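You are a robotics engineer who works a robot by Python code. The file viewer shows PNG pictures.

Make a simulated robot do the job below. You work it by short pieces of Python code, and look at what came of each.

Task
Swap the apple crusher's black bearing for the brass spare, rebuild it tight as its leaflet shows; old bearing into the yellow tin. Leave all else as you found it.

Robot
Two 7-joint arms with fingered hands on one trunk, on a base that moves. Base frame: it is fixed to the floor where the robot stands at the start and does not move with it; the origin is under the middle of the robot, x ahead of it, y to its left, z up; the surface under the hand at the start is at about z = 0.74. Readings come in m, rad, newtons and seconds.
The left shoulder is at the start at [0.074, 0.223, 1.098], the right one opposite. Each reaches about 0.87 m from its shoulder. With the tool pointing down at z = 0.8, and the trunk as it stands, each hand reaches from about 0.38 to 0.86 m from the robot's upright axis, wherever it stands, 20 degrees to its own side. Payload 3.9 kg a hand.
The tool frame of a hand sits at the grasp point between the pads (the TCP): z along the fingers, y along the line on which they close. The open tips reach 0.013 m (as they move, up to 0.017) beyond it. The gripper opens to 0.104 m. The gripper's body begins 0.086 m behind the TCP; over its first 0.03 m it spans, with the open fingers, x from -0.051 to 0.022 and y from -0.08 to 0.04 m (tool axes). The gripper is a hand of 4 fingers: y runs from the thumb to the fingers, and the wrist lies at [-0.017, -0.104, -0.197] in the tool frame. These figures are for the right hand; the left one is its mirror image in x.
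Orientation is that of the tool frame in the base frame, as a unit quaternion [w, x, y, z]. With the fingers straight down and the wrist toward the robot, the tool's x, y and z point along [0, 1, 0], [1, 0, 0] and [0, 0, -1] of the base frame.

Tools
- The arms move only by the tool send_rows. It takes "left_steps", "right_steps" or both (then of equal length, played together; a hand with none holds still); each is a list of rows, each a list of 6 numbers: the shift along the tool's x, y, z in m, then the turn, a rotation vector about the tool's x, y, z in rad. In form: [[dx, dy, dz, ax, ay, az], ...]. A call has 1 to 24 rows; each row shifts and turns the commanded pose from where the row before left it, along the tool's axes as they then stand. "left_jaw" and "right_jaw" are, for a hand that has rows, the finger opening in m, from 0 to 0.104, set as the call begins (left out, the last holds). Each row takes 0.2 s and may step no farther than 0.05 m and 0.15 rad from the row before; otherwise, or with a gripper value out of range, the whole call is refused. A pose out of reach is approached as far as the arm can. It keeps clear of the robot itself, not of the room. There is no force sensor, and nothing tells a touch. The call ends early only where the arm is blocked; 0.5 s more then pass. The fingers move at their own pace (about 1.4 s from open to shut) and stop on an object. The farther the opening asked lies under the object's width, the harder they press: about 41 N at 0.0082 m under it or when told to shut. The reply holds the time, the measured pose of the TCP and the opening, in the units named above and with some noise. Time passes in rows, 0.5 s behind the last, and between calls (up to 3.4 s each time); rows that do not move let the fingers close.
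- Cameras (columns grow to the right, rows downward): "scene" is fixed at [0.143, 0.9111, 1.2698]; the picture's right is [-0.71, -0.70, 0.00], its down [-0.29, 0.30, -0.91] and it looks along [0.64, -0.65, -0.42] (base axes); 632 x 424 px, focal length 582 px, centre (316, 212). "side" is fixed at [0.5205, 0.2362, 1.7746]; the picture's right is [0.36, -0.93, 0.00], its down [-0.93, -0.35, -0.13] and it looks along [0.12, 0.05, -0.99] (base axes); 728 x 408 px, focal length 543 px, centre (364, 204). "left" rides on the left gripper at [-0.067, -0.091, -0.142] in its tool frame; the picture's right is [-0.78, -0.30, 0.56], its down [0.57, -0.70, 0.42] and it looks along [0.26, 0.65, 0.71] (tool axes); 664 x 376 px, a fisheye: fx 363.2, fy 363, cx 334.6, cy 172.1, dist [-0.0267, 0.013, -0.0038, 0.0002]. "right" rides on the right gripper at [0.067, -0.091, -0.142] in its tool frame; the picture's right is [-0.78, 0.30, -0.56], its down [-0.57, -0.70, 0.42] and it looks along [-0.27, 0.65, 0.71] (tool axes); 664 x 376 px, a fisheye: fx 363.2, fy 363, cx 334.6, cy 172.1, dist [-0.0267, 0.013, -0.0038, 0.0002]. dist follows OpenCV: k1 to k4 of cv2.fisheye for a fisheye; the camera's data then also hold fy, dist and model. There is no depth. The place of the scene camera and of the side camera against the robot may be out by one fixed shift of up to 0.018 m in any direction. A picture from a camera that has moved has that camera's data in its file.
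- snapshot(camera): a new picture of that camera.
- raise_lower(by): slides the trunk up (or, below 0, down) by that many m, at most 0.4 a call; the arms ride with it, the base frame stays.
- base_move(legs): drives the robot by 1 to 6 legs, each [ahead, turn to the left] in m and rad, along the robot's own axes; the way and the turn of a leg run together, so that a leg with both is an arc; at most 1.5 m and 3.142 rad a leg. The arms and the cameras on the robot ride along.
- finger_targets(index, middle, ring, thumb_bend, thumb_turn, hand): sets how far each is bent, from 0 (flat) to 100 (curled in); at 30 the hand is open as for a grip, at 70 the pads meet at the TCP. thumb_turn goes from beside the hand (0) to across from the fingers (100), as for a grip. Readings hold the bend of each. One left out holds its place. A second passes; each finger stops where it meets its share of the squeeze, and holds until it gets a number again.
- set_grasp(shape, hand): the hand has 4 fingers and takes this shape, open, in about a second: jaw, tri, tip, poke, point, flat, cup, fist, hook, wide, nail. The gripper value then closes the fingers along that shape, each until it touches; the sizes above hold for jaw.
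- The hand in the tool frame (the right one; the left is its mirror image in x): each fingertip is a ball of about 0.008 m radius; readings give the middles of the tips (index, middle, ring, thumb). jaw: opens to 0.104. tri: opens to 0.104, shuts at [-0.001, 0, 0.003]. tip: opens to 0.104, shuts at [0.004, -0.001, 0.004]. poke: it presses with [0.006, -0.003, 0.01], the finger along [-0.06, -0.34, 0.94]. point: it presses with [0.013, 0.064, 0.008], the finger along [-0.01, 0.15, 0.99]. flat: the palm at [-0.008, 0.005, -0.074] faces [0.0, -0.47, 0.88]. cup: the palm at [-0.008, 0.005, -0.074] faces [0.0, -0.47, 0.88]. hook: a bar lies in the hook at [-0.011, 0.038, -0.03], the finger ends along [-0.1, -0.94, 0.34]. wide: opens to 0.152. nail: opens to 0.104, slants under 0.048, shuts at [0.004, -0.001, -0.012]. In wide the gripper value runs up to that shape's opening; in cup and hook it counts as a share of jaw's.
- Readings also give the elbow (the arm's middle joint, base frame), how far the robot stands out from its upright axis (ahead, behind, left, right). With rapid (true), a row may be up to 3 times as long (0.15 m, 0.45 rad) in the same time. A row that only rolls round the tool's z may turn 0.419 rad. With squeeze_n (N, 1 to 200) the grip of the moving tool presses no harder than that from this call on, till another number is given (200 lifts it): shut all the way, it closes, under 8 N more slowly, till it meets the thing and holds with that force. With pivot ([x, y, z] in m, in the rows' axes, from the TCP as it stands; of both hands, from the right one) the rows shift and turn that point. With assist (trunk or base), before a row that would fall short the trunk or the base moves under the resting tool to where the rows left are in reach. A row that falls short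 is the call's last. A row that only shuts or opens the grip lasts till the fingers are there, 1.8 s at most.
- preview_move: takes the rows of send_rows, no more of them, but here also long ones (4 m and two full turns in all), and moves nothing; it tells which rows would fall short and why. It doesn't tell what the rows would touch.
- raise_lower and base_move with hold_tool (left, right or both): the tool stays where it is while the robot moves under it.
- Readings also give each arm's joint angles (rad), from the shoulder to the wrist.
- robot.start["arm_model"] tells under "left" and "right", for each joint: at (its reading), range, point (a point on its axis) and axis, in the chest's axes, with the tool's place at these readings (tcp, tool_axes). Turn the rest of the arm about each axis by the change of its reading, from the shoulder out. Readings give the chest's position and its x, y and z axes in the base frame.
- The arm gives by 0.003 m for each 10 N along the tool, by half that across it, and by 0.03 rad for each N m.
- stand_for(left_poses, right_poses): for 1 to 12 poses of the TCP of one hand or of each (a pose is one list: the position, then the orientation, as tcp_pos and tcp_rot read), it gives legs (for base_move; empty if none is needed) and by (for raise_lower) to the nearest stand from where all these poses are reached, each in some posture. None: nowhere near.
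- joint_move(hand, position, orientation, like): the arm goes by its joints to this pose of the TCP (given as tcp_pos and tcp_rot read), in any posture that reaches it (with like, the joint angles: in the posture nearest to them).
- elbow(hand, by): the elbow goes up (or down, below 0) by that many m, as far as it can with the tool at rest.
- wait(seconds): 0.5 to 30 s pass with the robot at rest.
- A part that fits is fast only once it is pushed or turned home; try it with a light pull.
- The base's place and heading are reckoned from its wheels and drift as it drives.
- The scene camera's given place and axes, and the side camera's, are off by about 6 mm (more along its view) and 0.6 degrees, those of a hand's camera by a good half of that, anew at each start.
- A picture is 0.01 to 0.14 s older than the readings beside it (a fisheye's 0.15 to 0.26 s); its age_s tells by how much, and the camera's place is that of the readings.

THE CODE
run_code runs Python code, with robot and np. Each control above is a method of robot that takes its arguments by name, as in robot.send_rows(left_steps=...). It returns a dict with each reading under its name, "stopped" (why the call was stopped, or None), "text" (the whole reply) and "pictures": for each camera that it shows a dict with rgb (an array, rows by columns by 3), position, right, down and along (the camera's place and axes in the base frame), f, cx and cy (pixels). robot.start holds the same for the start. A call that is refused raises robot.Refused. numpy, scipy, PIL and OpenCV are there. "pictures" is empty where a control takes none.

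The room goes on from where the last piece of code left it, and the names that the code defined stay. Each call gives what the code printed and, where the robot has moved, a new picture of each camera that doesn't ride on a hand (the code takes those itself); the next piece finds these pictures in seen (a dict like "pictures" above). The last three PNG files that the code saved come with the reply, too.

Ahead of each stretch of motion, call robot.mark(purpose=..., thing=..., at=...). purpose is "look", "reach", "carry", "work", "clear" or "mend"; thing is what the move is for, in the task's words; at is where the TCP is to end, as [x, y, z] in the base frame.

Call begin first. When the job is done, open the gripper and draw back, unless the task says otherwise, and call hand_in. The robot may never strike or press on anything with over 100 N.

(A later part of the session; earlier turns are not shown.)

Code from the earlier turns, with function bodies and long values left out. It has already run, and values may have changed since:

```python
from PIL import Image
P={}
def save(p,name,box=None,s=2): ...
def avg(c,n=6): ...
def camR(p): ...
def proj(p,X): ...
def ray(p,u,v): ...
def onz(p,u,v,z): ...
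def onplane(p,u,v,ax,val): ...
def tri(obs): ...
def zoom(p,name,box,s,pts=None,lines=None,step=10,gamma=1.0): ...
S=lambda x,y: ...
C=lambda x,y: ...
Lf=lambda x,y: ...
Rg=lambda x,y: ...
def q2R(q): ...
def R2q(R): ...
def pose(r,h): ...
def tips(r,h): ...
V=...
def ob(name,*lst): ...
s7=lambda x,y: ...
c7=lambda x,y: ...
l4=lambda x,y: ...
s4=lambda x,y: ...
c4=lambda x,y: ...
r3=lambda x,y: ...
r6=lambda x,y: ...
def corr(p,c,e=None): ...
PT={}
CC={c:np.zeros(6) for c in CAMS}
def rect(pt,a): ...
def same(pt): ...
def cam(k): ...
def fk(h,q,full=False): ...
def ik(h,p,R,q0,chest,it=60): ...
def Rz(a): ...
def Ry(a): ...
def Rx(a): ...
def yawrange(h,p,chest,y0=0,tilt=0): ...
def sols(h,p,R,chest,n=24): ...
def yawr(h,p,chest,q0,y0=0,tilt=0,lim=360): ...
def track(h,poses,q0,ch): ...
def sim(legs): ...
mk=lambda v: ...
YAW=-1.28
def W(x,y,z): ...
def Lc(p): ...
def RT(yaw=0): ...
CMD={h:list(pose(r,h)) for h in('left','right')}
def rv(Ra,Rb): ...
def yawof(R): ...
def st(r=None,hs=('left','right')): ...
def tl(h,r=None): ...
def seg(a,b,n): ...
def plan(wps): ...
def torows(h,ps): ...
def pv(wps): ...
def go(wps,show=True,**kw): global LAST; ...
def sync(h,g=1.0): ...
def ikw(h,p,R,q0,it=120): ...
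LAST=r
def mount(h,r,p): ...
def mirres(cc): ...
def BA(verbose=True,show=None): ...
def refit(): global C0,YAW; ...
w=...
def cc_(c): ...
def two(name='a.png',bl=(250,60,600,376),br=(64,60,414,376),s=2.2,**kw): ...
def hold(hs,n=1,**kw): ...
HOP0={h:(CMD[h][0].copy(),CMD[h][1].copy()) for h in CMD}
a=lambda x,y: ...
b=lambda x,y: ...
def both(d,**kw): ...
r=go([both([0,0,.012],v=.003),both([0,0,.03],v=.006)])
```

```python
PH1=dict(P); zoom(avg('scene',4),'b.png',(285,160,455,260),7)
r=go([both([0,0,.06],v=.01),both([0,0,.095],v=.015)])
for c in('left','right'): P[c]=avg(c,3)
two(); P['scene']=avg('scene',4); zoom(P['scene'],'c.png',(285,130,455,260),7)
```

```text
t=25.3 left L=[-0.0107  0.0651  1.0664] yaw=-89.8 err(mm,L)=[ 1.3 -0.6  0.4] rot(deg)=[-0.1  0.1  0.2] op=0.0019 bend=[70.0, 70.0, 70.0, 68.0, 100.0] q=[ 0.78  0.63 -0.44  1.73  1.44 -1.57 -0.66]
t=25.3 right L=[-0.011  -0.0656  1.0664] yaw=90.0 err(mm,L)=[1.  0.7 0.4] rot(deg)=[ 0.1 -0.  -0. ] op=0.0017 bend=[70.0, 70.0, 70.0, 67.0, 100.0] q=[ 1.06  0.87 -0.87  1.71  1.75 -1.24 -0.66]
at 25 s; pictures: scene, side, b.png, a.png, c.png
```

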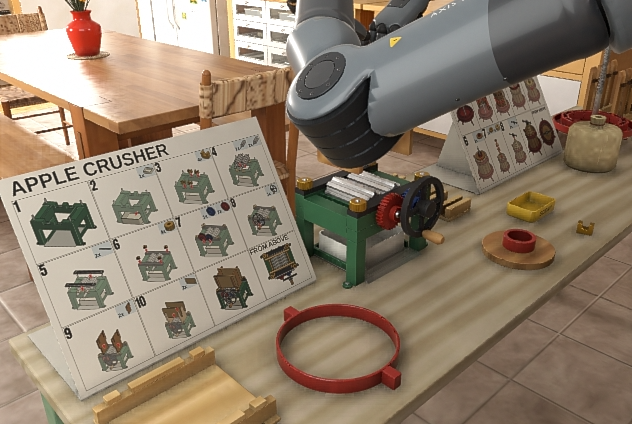

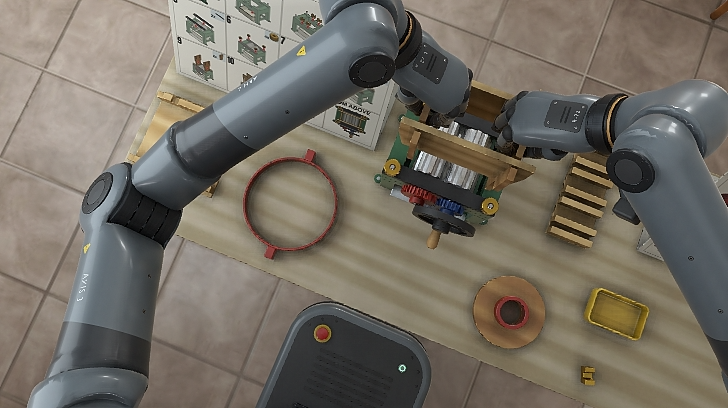

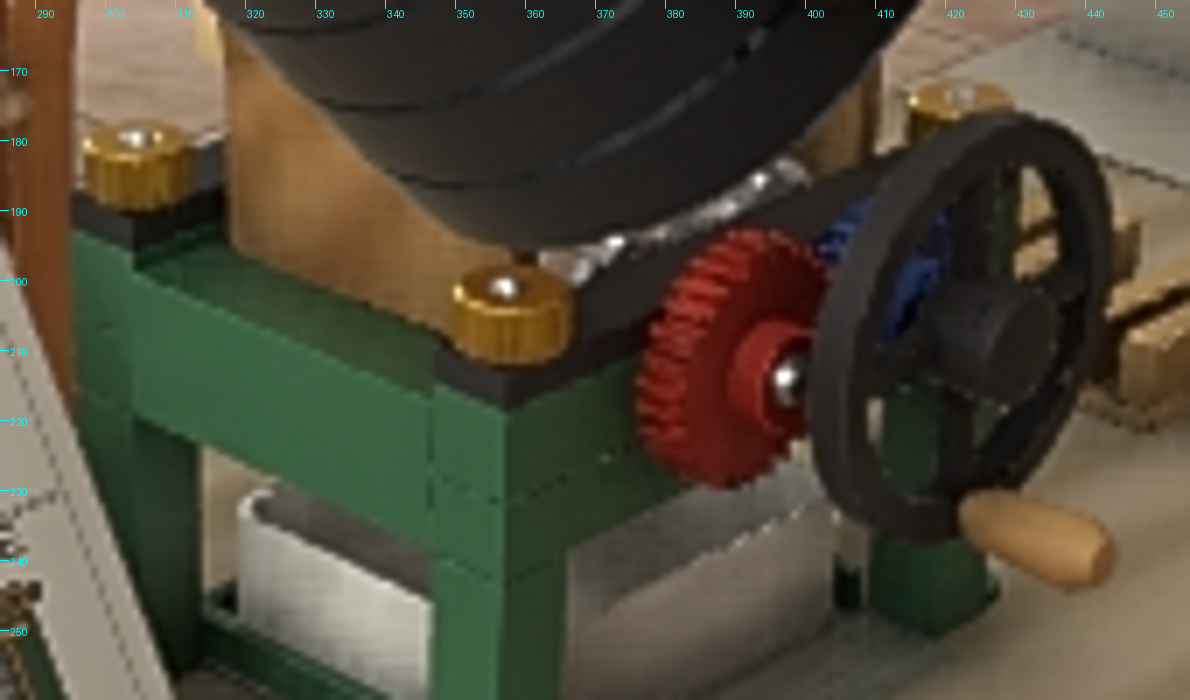

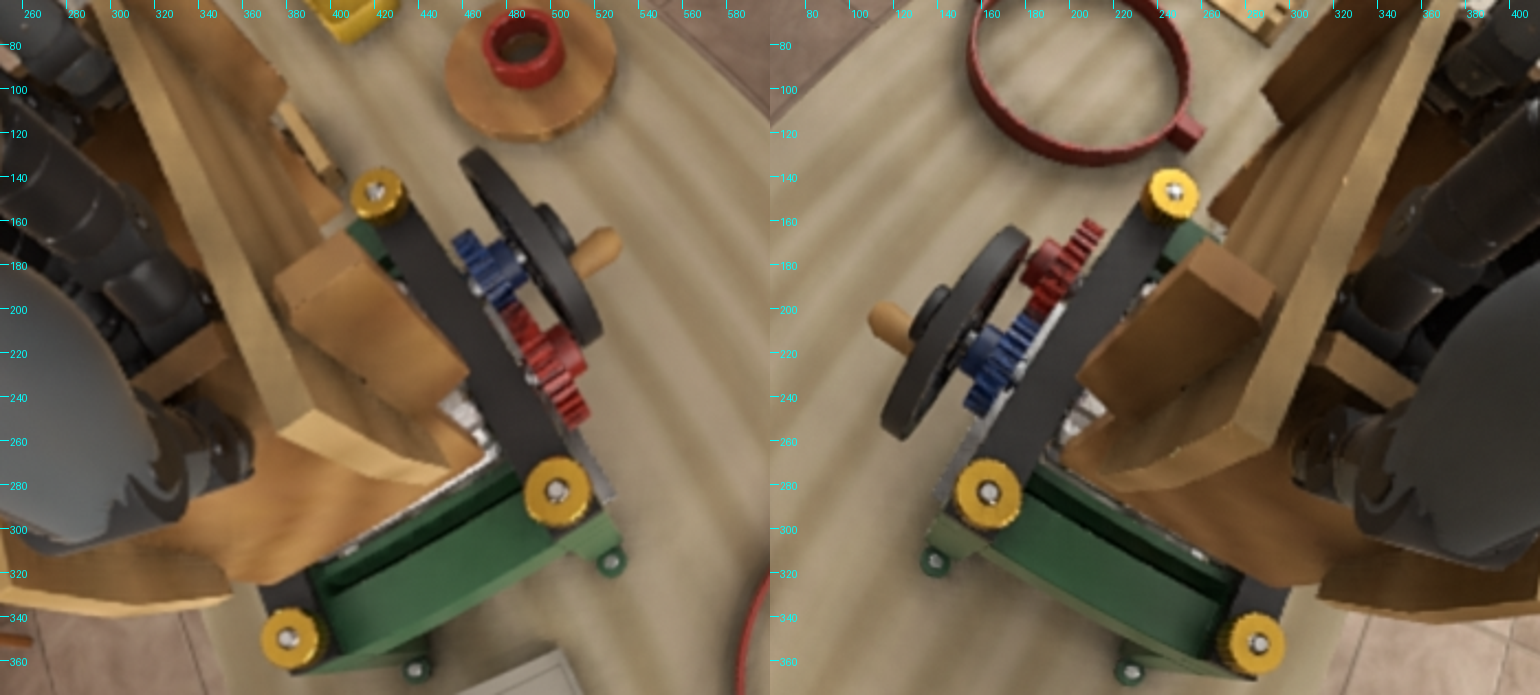

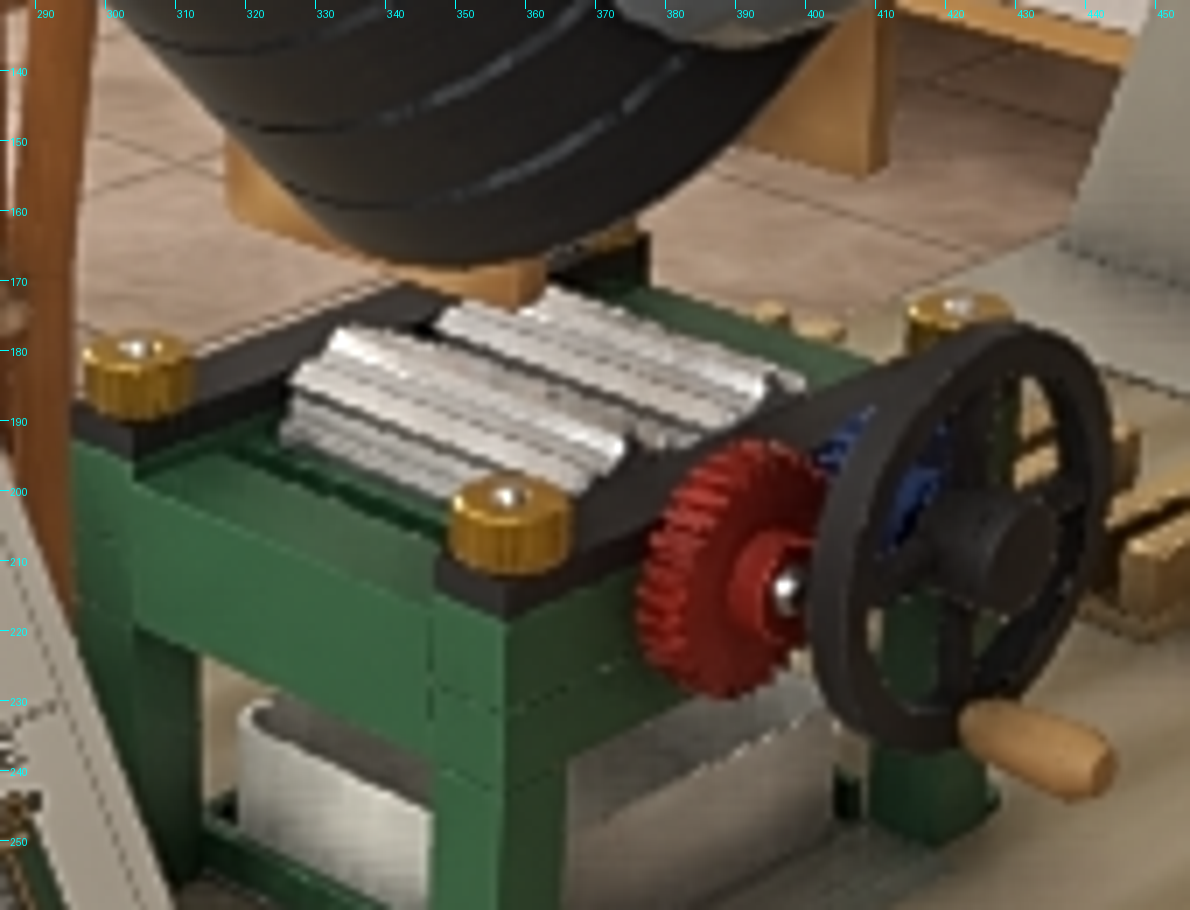

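```python
def onL(p,u,v,ax,val):
    d=ray(p,u,v)@Rz(YAW); o=Lc(p['position']); return o+d*((val-o[ax])/d[...,ax])[...,None]
sc=cam('scene0'); sd=cam('side0')
print(onL(sc,285+518/7,130+306/7,1,.070),onL(sc,285+240/7,130+222/7,1,.070),onL(sc,285+868/7,130+178/7,1,-.062))
print('edge',Lc(onz(sd,282,279,.737)),Lc(onz(sd,478,359,.737)))
PH2=dict(P); RH2=LAST
w=[both([-.10,0,.09],v=.025),both([-.185,0,.07],v=.025),both([-.225,0,.01],v=.025),both([-.225,0,-.075],v=.022)]
pv(w)
```

```text
[-0.0499  0.07    0.93  ] [0.0438 0.07   0.9262] [-0.0495 -0.062   0.9285]
edge [-0.3103  0.2049  0.737 ] [-0.309  -0.1887  0.737 ]
16 every row is in reach
left fingertips at the last pose, as now bent (base frame): [[0.519, 0.251, 0.893], [0.537, 0.249, 0.893], [0.556, 0.249, 0.897], [0.526, 0.269, 0.894]]
right fingertips at the last pose, as now bent (base frame): [[0.515, 0.136, 0.893], [0.533, 0.136, 0.893], [0.552, 0.136, 0.897], [0.522, 0.117, 0.895]]
at 25 s; pictures: scene, side
```

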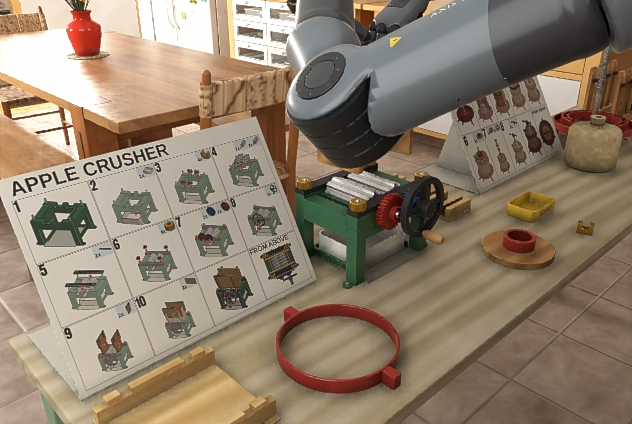

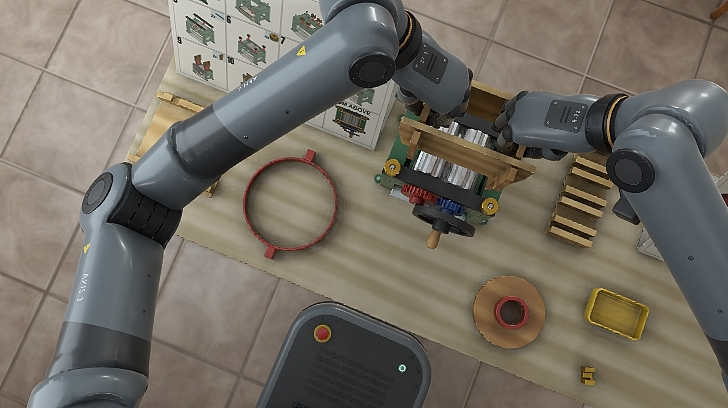

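```python
w=[both([-.10,0,.09],v=.025),both([-.185,0,.07],v=.025),both([-.228,0,.01],v=.025),both([-.228,0,-.075],v=.022),both([-.228,0,-.091],v=.006)]
r=go(w); print(r['left_fingertips'],r['right_fingertips'])
for c in('left','right'): P[c]=avg(c,3)
two(); P['scene']=avg('scene',4); zoom(P['scene'],'c.png',(380,180,560,360),6)
```

```text
t=29.6 left L=[-0.2384  0.064   0.8806] yaw=-89.8 err(mm,L)=[ 1.6 -1.7  0.6] rot(deg)=[0.  0.1 0.2] op=0.0018 bend=[70.0, 70.0, 70.0, 68.0, 100.0] q=[-0.12  0.54 -0.52  2.32  0.88 -1.43 -0.77]
t=29.6 right L=[-0.2386 -0.0665  0.8803] yaw=90.2 err(mm,L)=[ 1.4 -0.2  0.3] rot(deg)=[-0.1  0.   0.2] op=0.0017 bend=[70.0, 70.0, 70.0, 67.0, 100.0] q=[ 0.14  0.85 -0.78  2.32  1.01 -1.14 -0.56]
[[-0.0077, 0.0084, 0.004], [0.0109, 0.0085, 0.0045], [0.0298, 0.0092, -0.0002], [-0.0005, -0.011, 0.0024]] [[0.0062, 0.0068, 0.0027], [-0.0111, 0.007, 0.004], [-0.0299, 0.008, 0.0001], [-0.0008, -0.0117, 0.0034]]
at 30 s; pictures: scene, side, a.png, c.png
```

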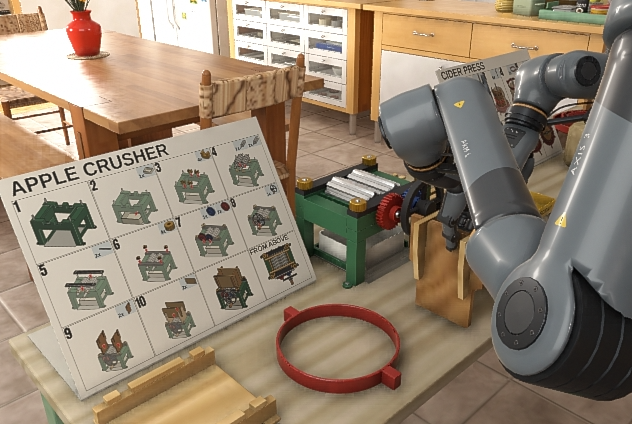

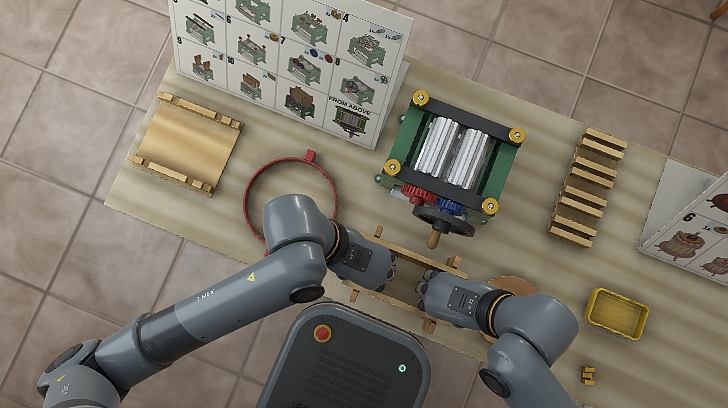

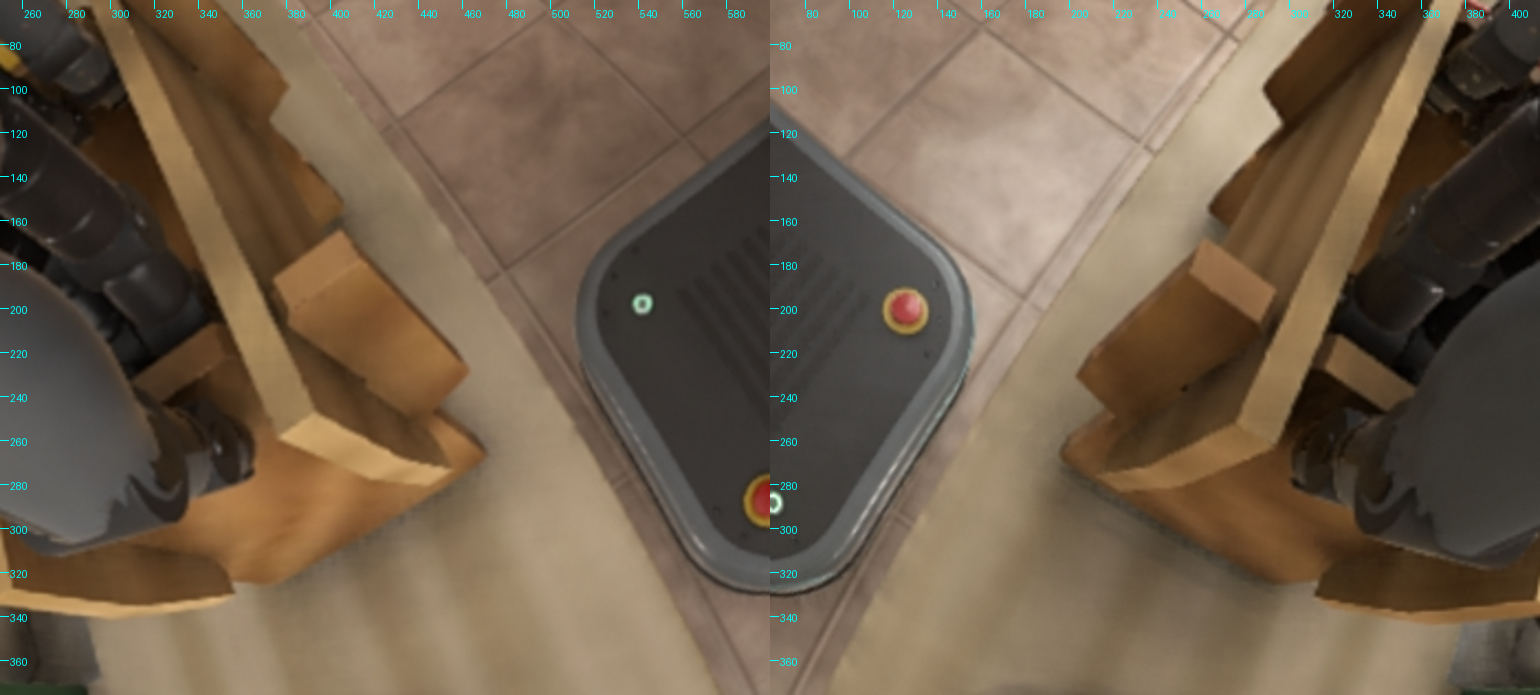

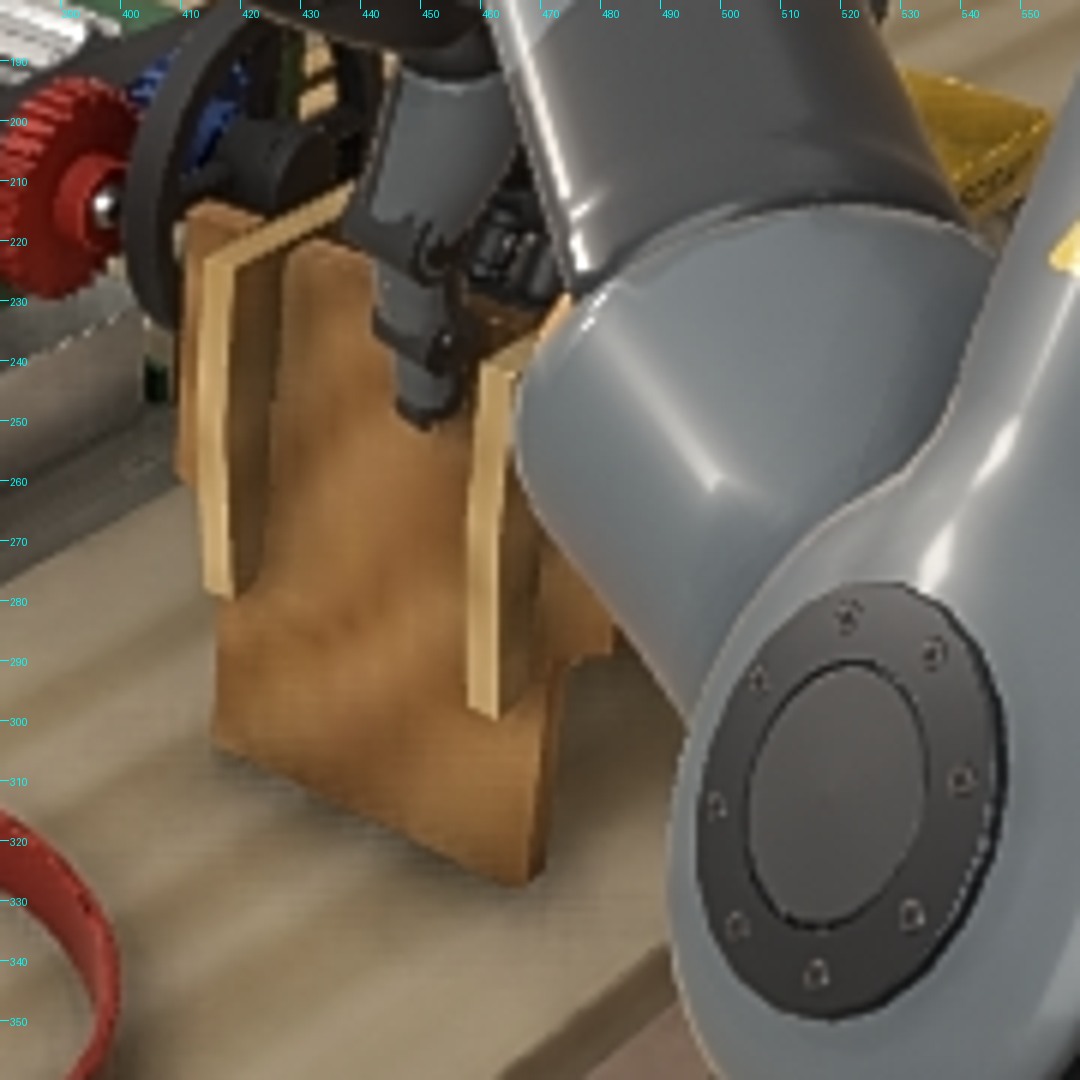

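```python
PH3=dict(P)
r=go([both([-.228,0,-.098],v=.0025)]); print(r['left_fingertips'],r['right_fingertips'])
for c in('left','right'): P[c]=avg(c,3)
P['scene']=avg('scene',4); zoom(P['scene'],'c.png',(380,180,560,360),6)
sc2=corr(P['scene'],CC['scene']); print(onL(sc2,380+527/6,180+885/6,1,.070),onL(sc2,380+213/6,180+742/6,1,.070))
```

```text
t=30.5 left L=[-0.2403  0.0644  0.876 ] yaw=-90.0 err(mm,L)=[-0.3 -1.3  3. ] rot(deg)=[-0.1 -0.1 -0. ] op=0.0019 bend=[70.0, 70.0, 70.0, 68.0, 100.0] q=[-0.12  0.54 -0.52  2.31  0.88 -1.42 -0.78]
t=30.5 right L=[-0.2408 -0.0657  0.8771] yaw=90.2 err(mm,L)=[-0.8  0.6  4.1] rot(deg)=[ 0.1 -0.2  0.2] op=0.0017 bend=[70.0, 70.0, 70.0, 67.0, 100.0] q=[ 0.13  0.85 -0.79  2.31  1.   -1.13 -0.57]
[[-0.0077, 0.0084, 0.004], [0.0109, 0.0085, 0.0045], [0.029, 0.0075, 0.0001], [-0.0005, -0.011, 0.0024]] [[0.0062, 0.0068, 0.0027], [-0.0114, 0.0069, 0.0037], [-0.0299, 0.008, 0.0001], [-0.0008, -0.0117, 0.0034]]
[-0.2793  0.07    0.7446] [-0.181   0.07    0.7398]
at 31 s; pictures: scene, side, c.png
```

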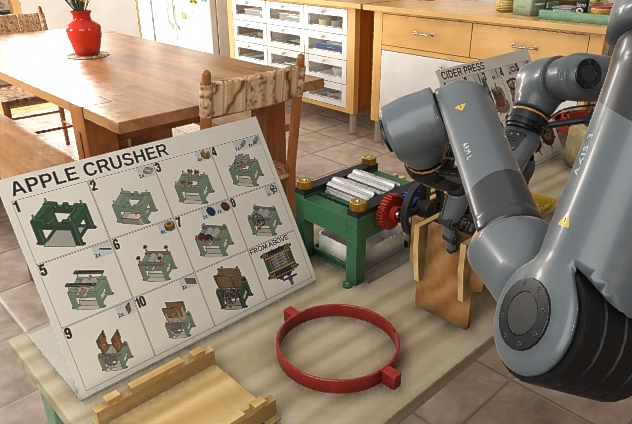

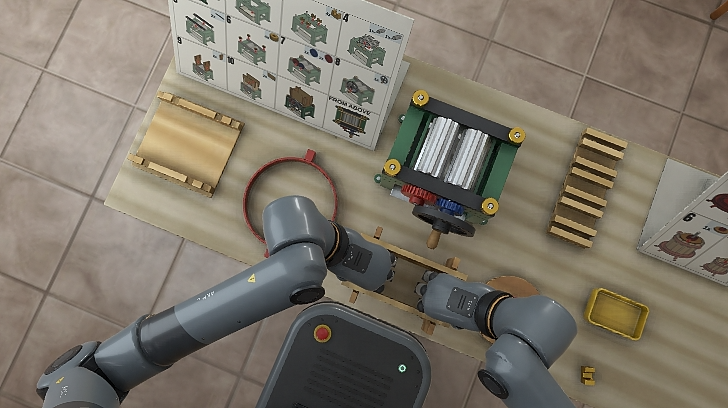

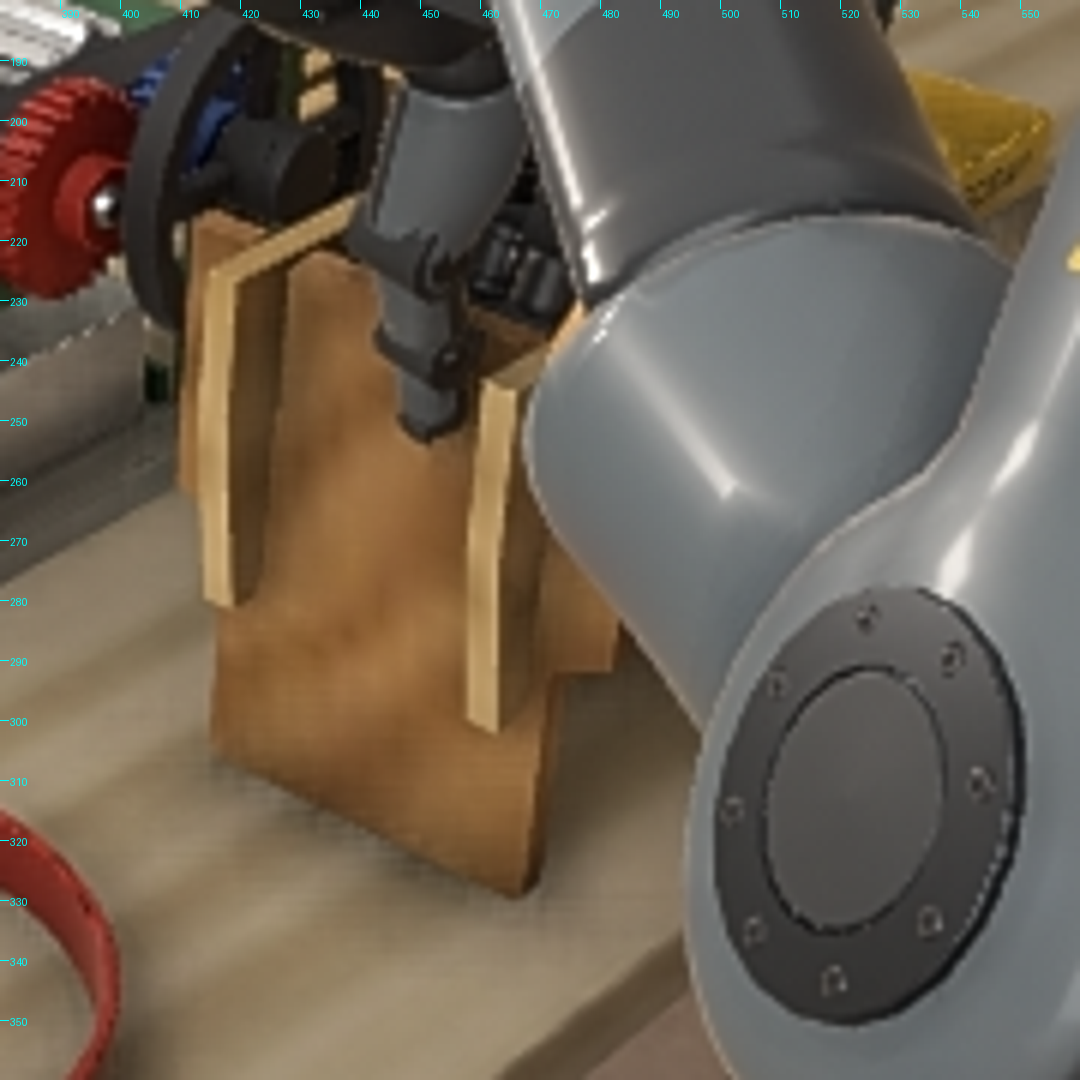

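```python
PH4=dict(P); RH4=LAST
robot.mark(purpose='clear',thing='hopper',at=[float(x) for x in W(-.24,-.066,.94)])
r=go([both([-.228,0,-.096],n=1),both([-.228,0,-.096],n=3),both([-.228,0,-.03],v=.022)],left_jaw=0.032,right_jaw=0.032)
for c in('left','right','side','scene'): P[c]=avg(c,4)
two(); zoom(P['side'],'b.png',(365,80,545,260),7); zoom(P['scene'],'c.png',(285,140,505,340),6)
```

```text
t=32.4 left L=[-0.2391  0.0631  0.9414] yaw=-89.7 err(mm,L)=[ 0.9 -2.6  0.4] rot(deg)=[0.  0.  0.3] op=0.0314 bend=[58.0, 58.0, 58.0, 58.0, 100.0] q=[-0.06  0.55 -0.46  2.45  0.95 -1.56 -0.64]
t=32.4 right L=[-0.2401 -0.0668  0.9422] yaw=90.0 err(mm,L)=[-0.1 -0.5  1.2] rot(deg)=[-0.  -0.2 -0. ] op=0.0326 bend=[59.0, 58.0, 58.0, 58.0, 100.0] q=[ 0.18  0.88 -0.68  2.45  1.09 -1.25 -0.46]
at 32 s; pictures: scene, side, a.png, b.png, c.png
```

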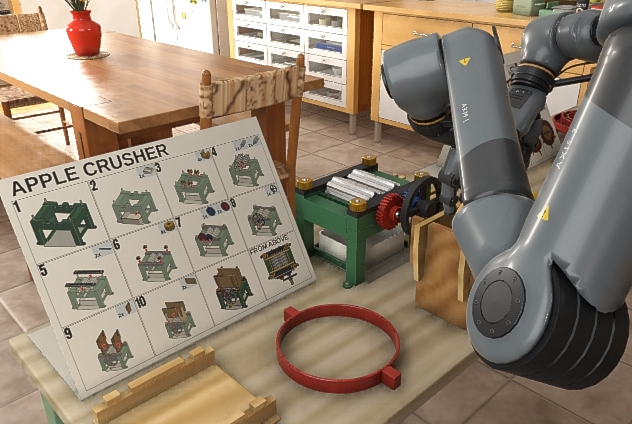

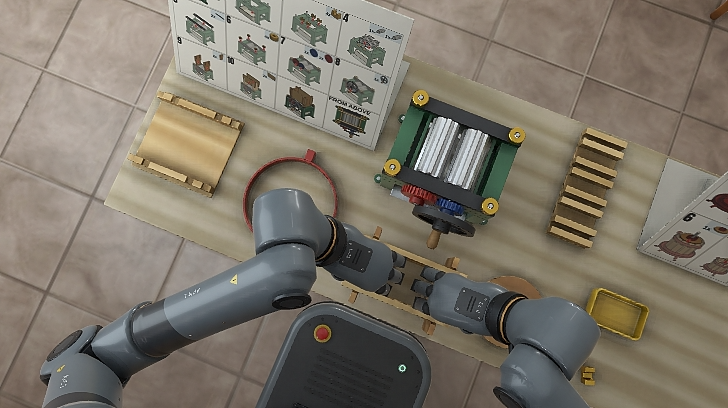

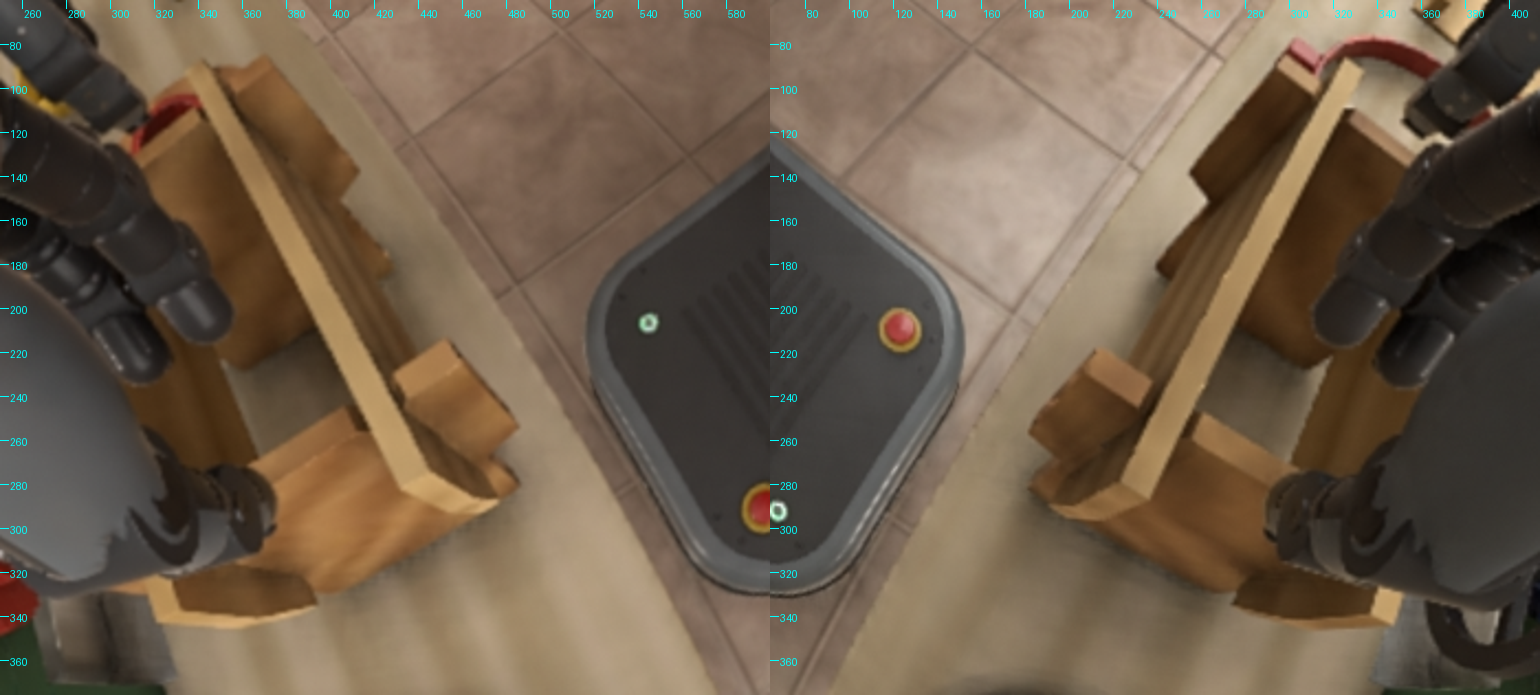

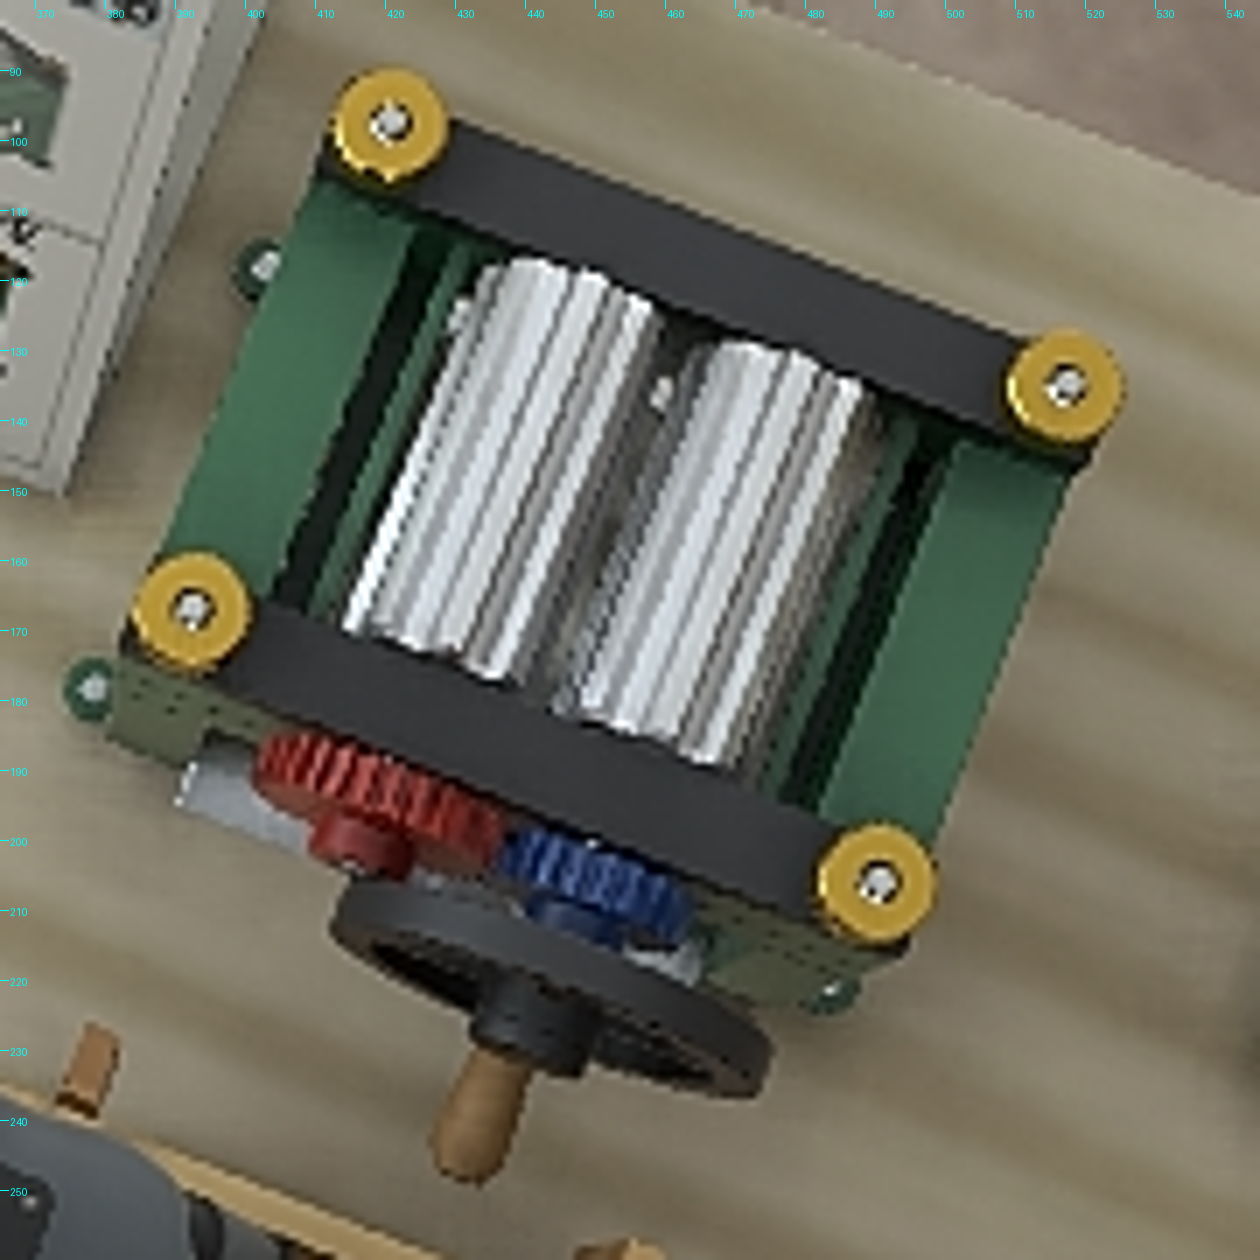

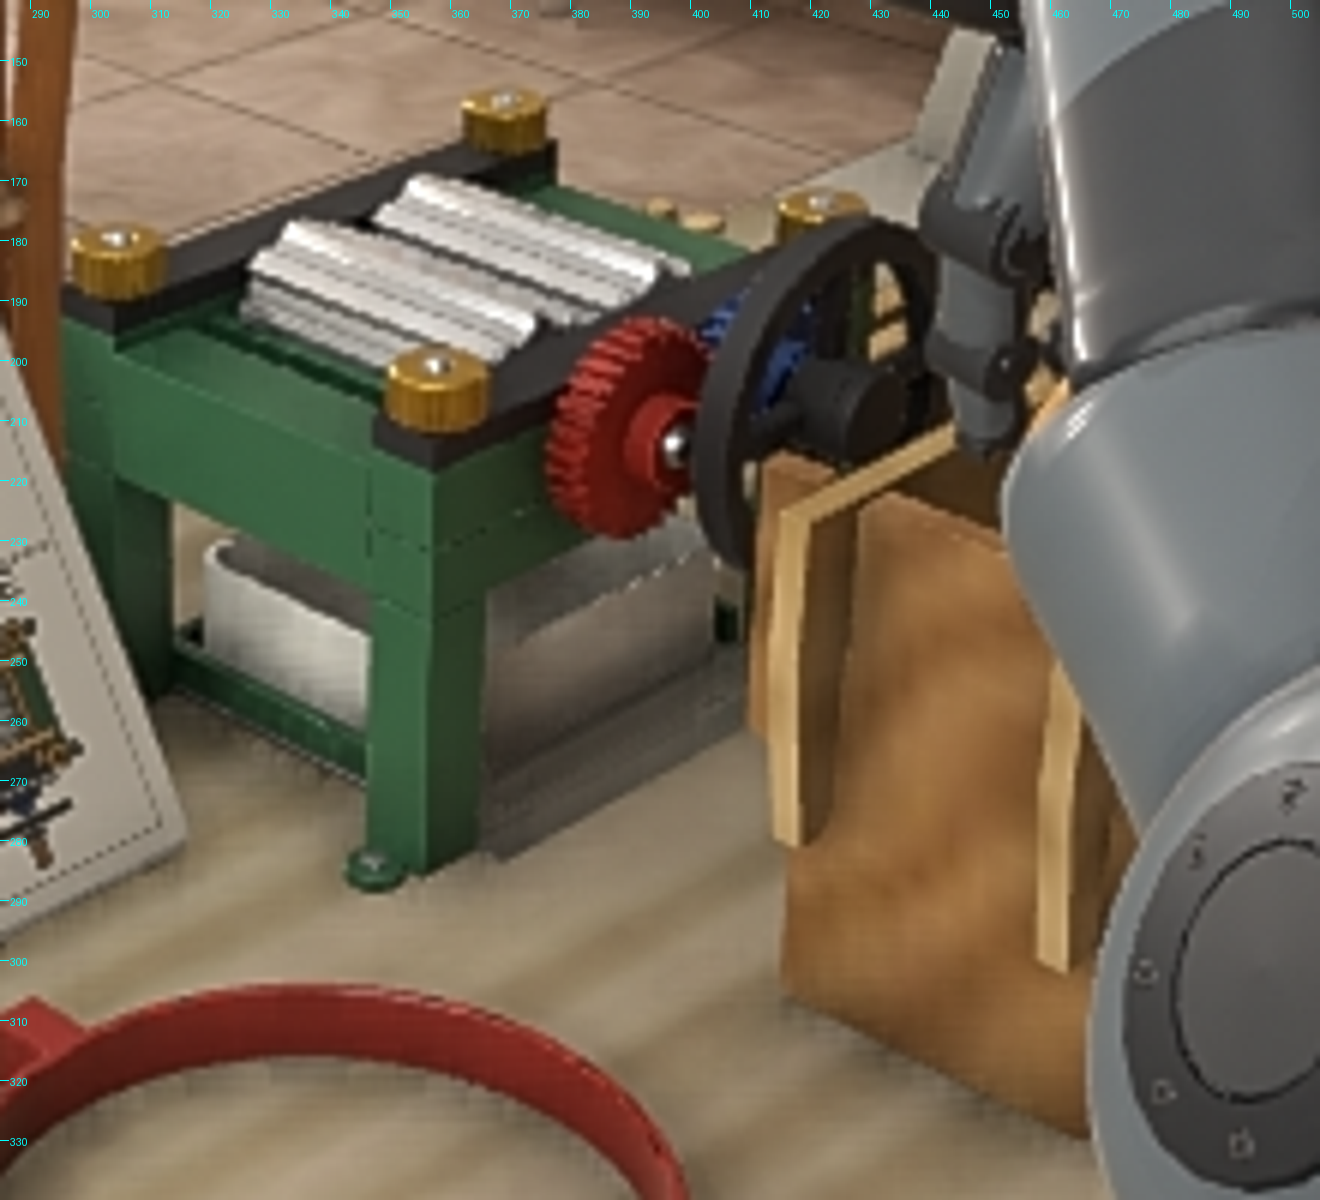

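```python
PH5=dict(P)
V['side5']=('side',P['side'],1); V['scene5']=('scene',P['scene'],1)
a=lambda x,y:('side5',365+x/7,80+y/7); b=lambda x,y:('scene5',285+x/6,140+y/6)
ob('nutBL',a(390,123)); ob('nutBR',a(1066,386),b(504,101)); ob('nutFR',b(820,203))
BA(False); refit(); sc=cam('scene5'); sd=cam('side5')
def box(x0,x1,y0,y1,z0,z1):
    L=[[W(x0,y0,z),W(x1,y0,z),W(x1,y1,z),W(x0,y1,z),W(x0,y0,z)] for z in(z0,z1)]
    return L+[[W(x,y,z0),W(x,y,z1)] for x in(x0,x1) for y in(y0,y1)]
th=np.linspace(0,2*np.pi,25)
def cz(x,y,z,r): return [W(x+r*np.cos(t),y+r*np.sin(t),z) for t in th]
def cx(x,y,z,r): return [W(x,y+r*np.cos(t),z+r*np.sin(t)) for t in th]
NX,NY=Lc(PT['nutBL'])[:2]; print(NX,NY,PT['nutBL'][2])
def model(zb0=.868,zb1=.876,zn=.890,za=.860):
    L=[]
    for sx in(-1,1):
        L+=box(sx*NX-.012,sx*NX+.012,-.0985,.0985,zb0,zb1)
        for sy in(-1,1): L+=[cz(sx*NX,sy*NY,z,.0135) for z in(zb1,zn)]+[cx(sx*.048,sy*.027,za,.026)]
    L+=[cx(-.091,.027,za,.032),cx(-.091,-.027,za,.025),cx(-.118,-.027,za,.052),cx(-.108,-.027,za,.052)]
    return L
zoom(sc,'a.png',(290,145,450,245),8,lines=model())
zoom(corr(PH2['right'],CC['right']),'b.png',(100,120,320,376),5,lines=model())
zoom(sd,'c.png',(365,80,545,260),7,lines=model())
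```

```text
C0 [0.7605 0.1893 0.    ] YAW -1.1030996521195384
0.06437203523777141 0.08631181577553185 0.8900557736321699
at 32 s; pictures: a.png, b.png, c.png
```

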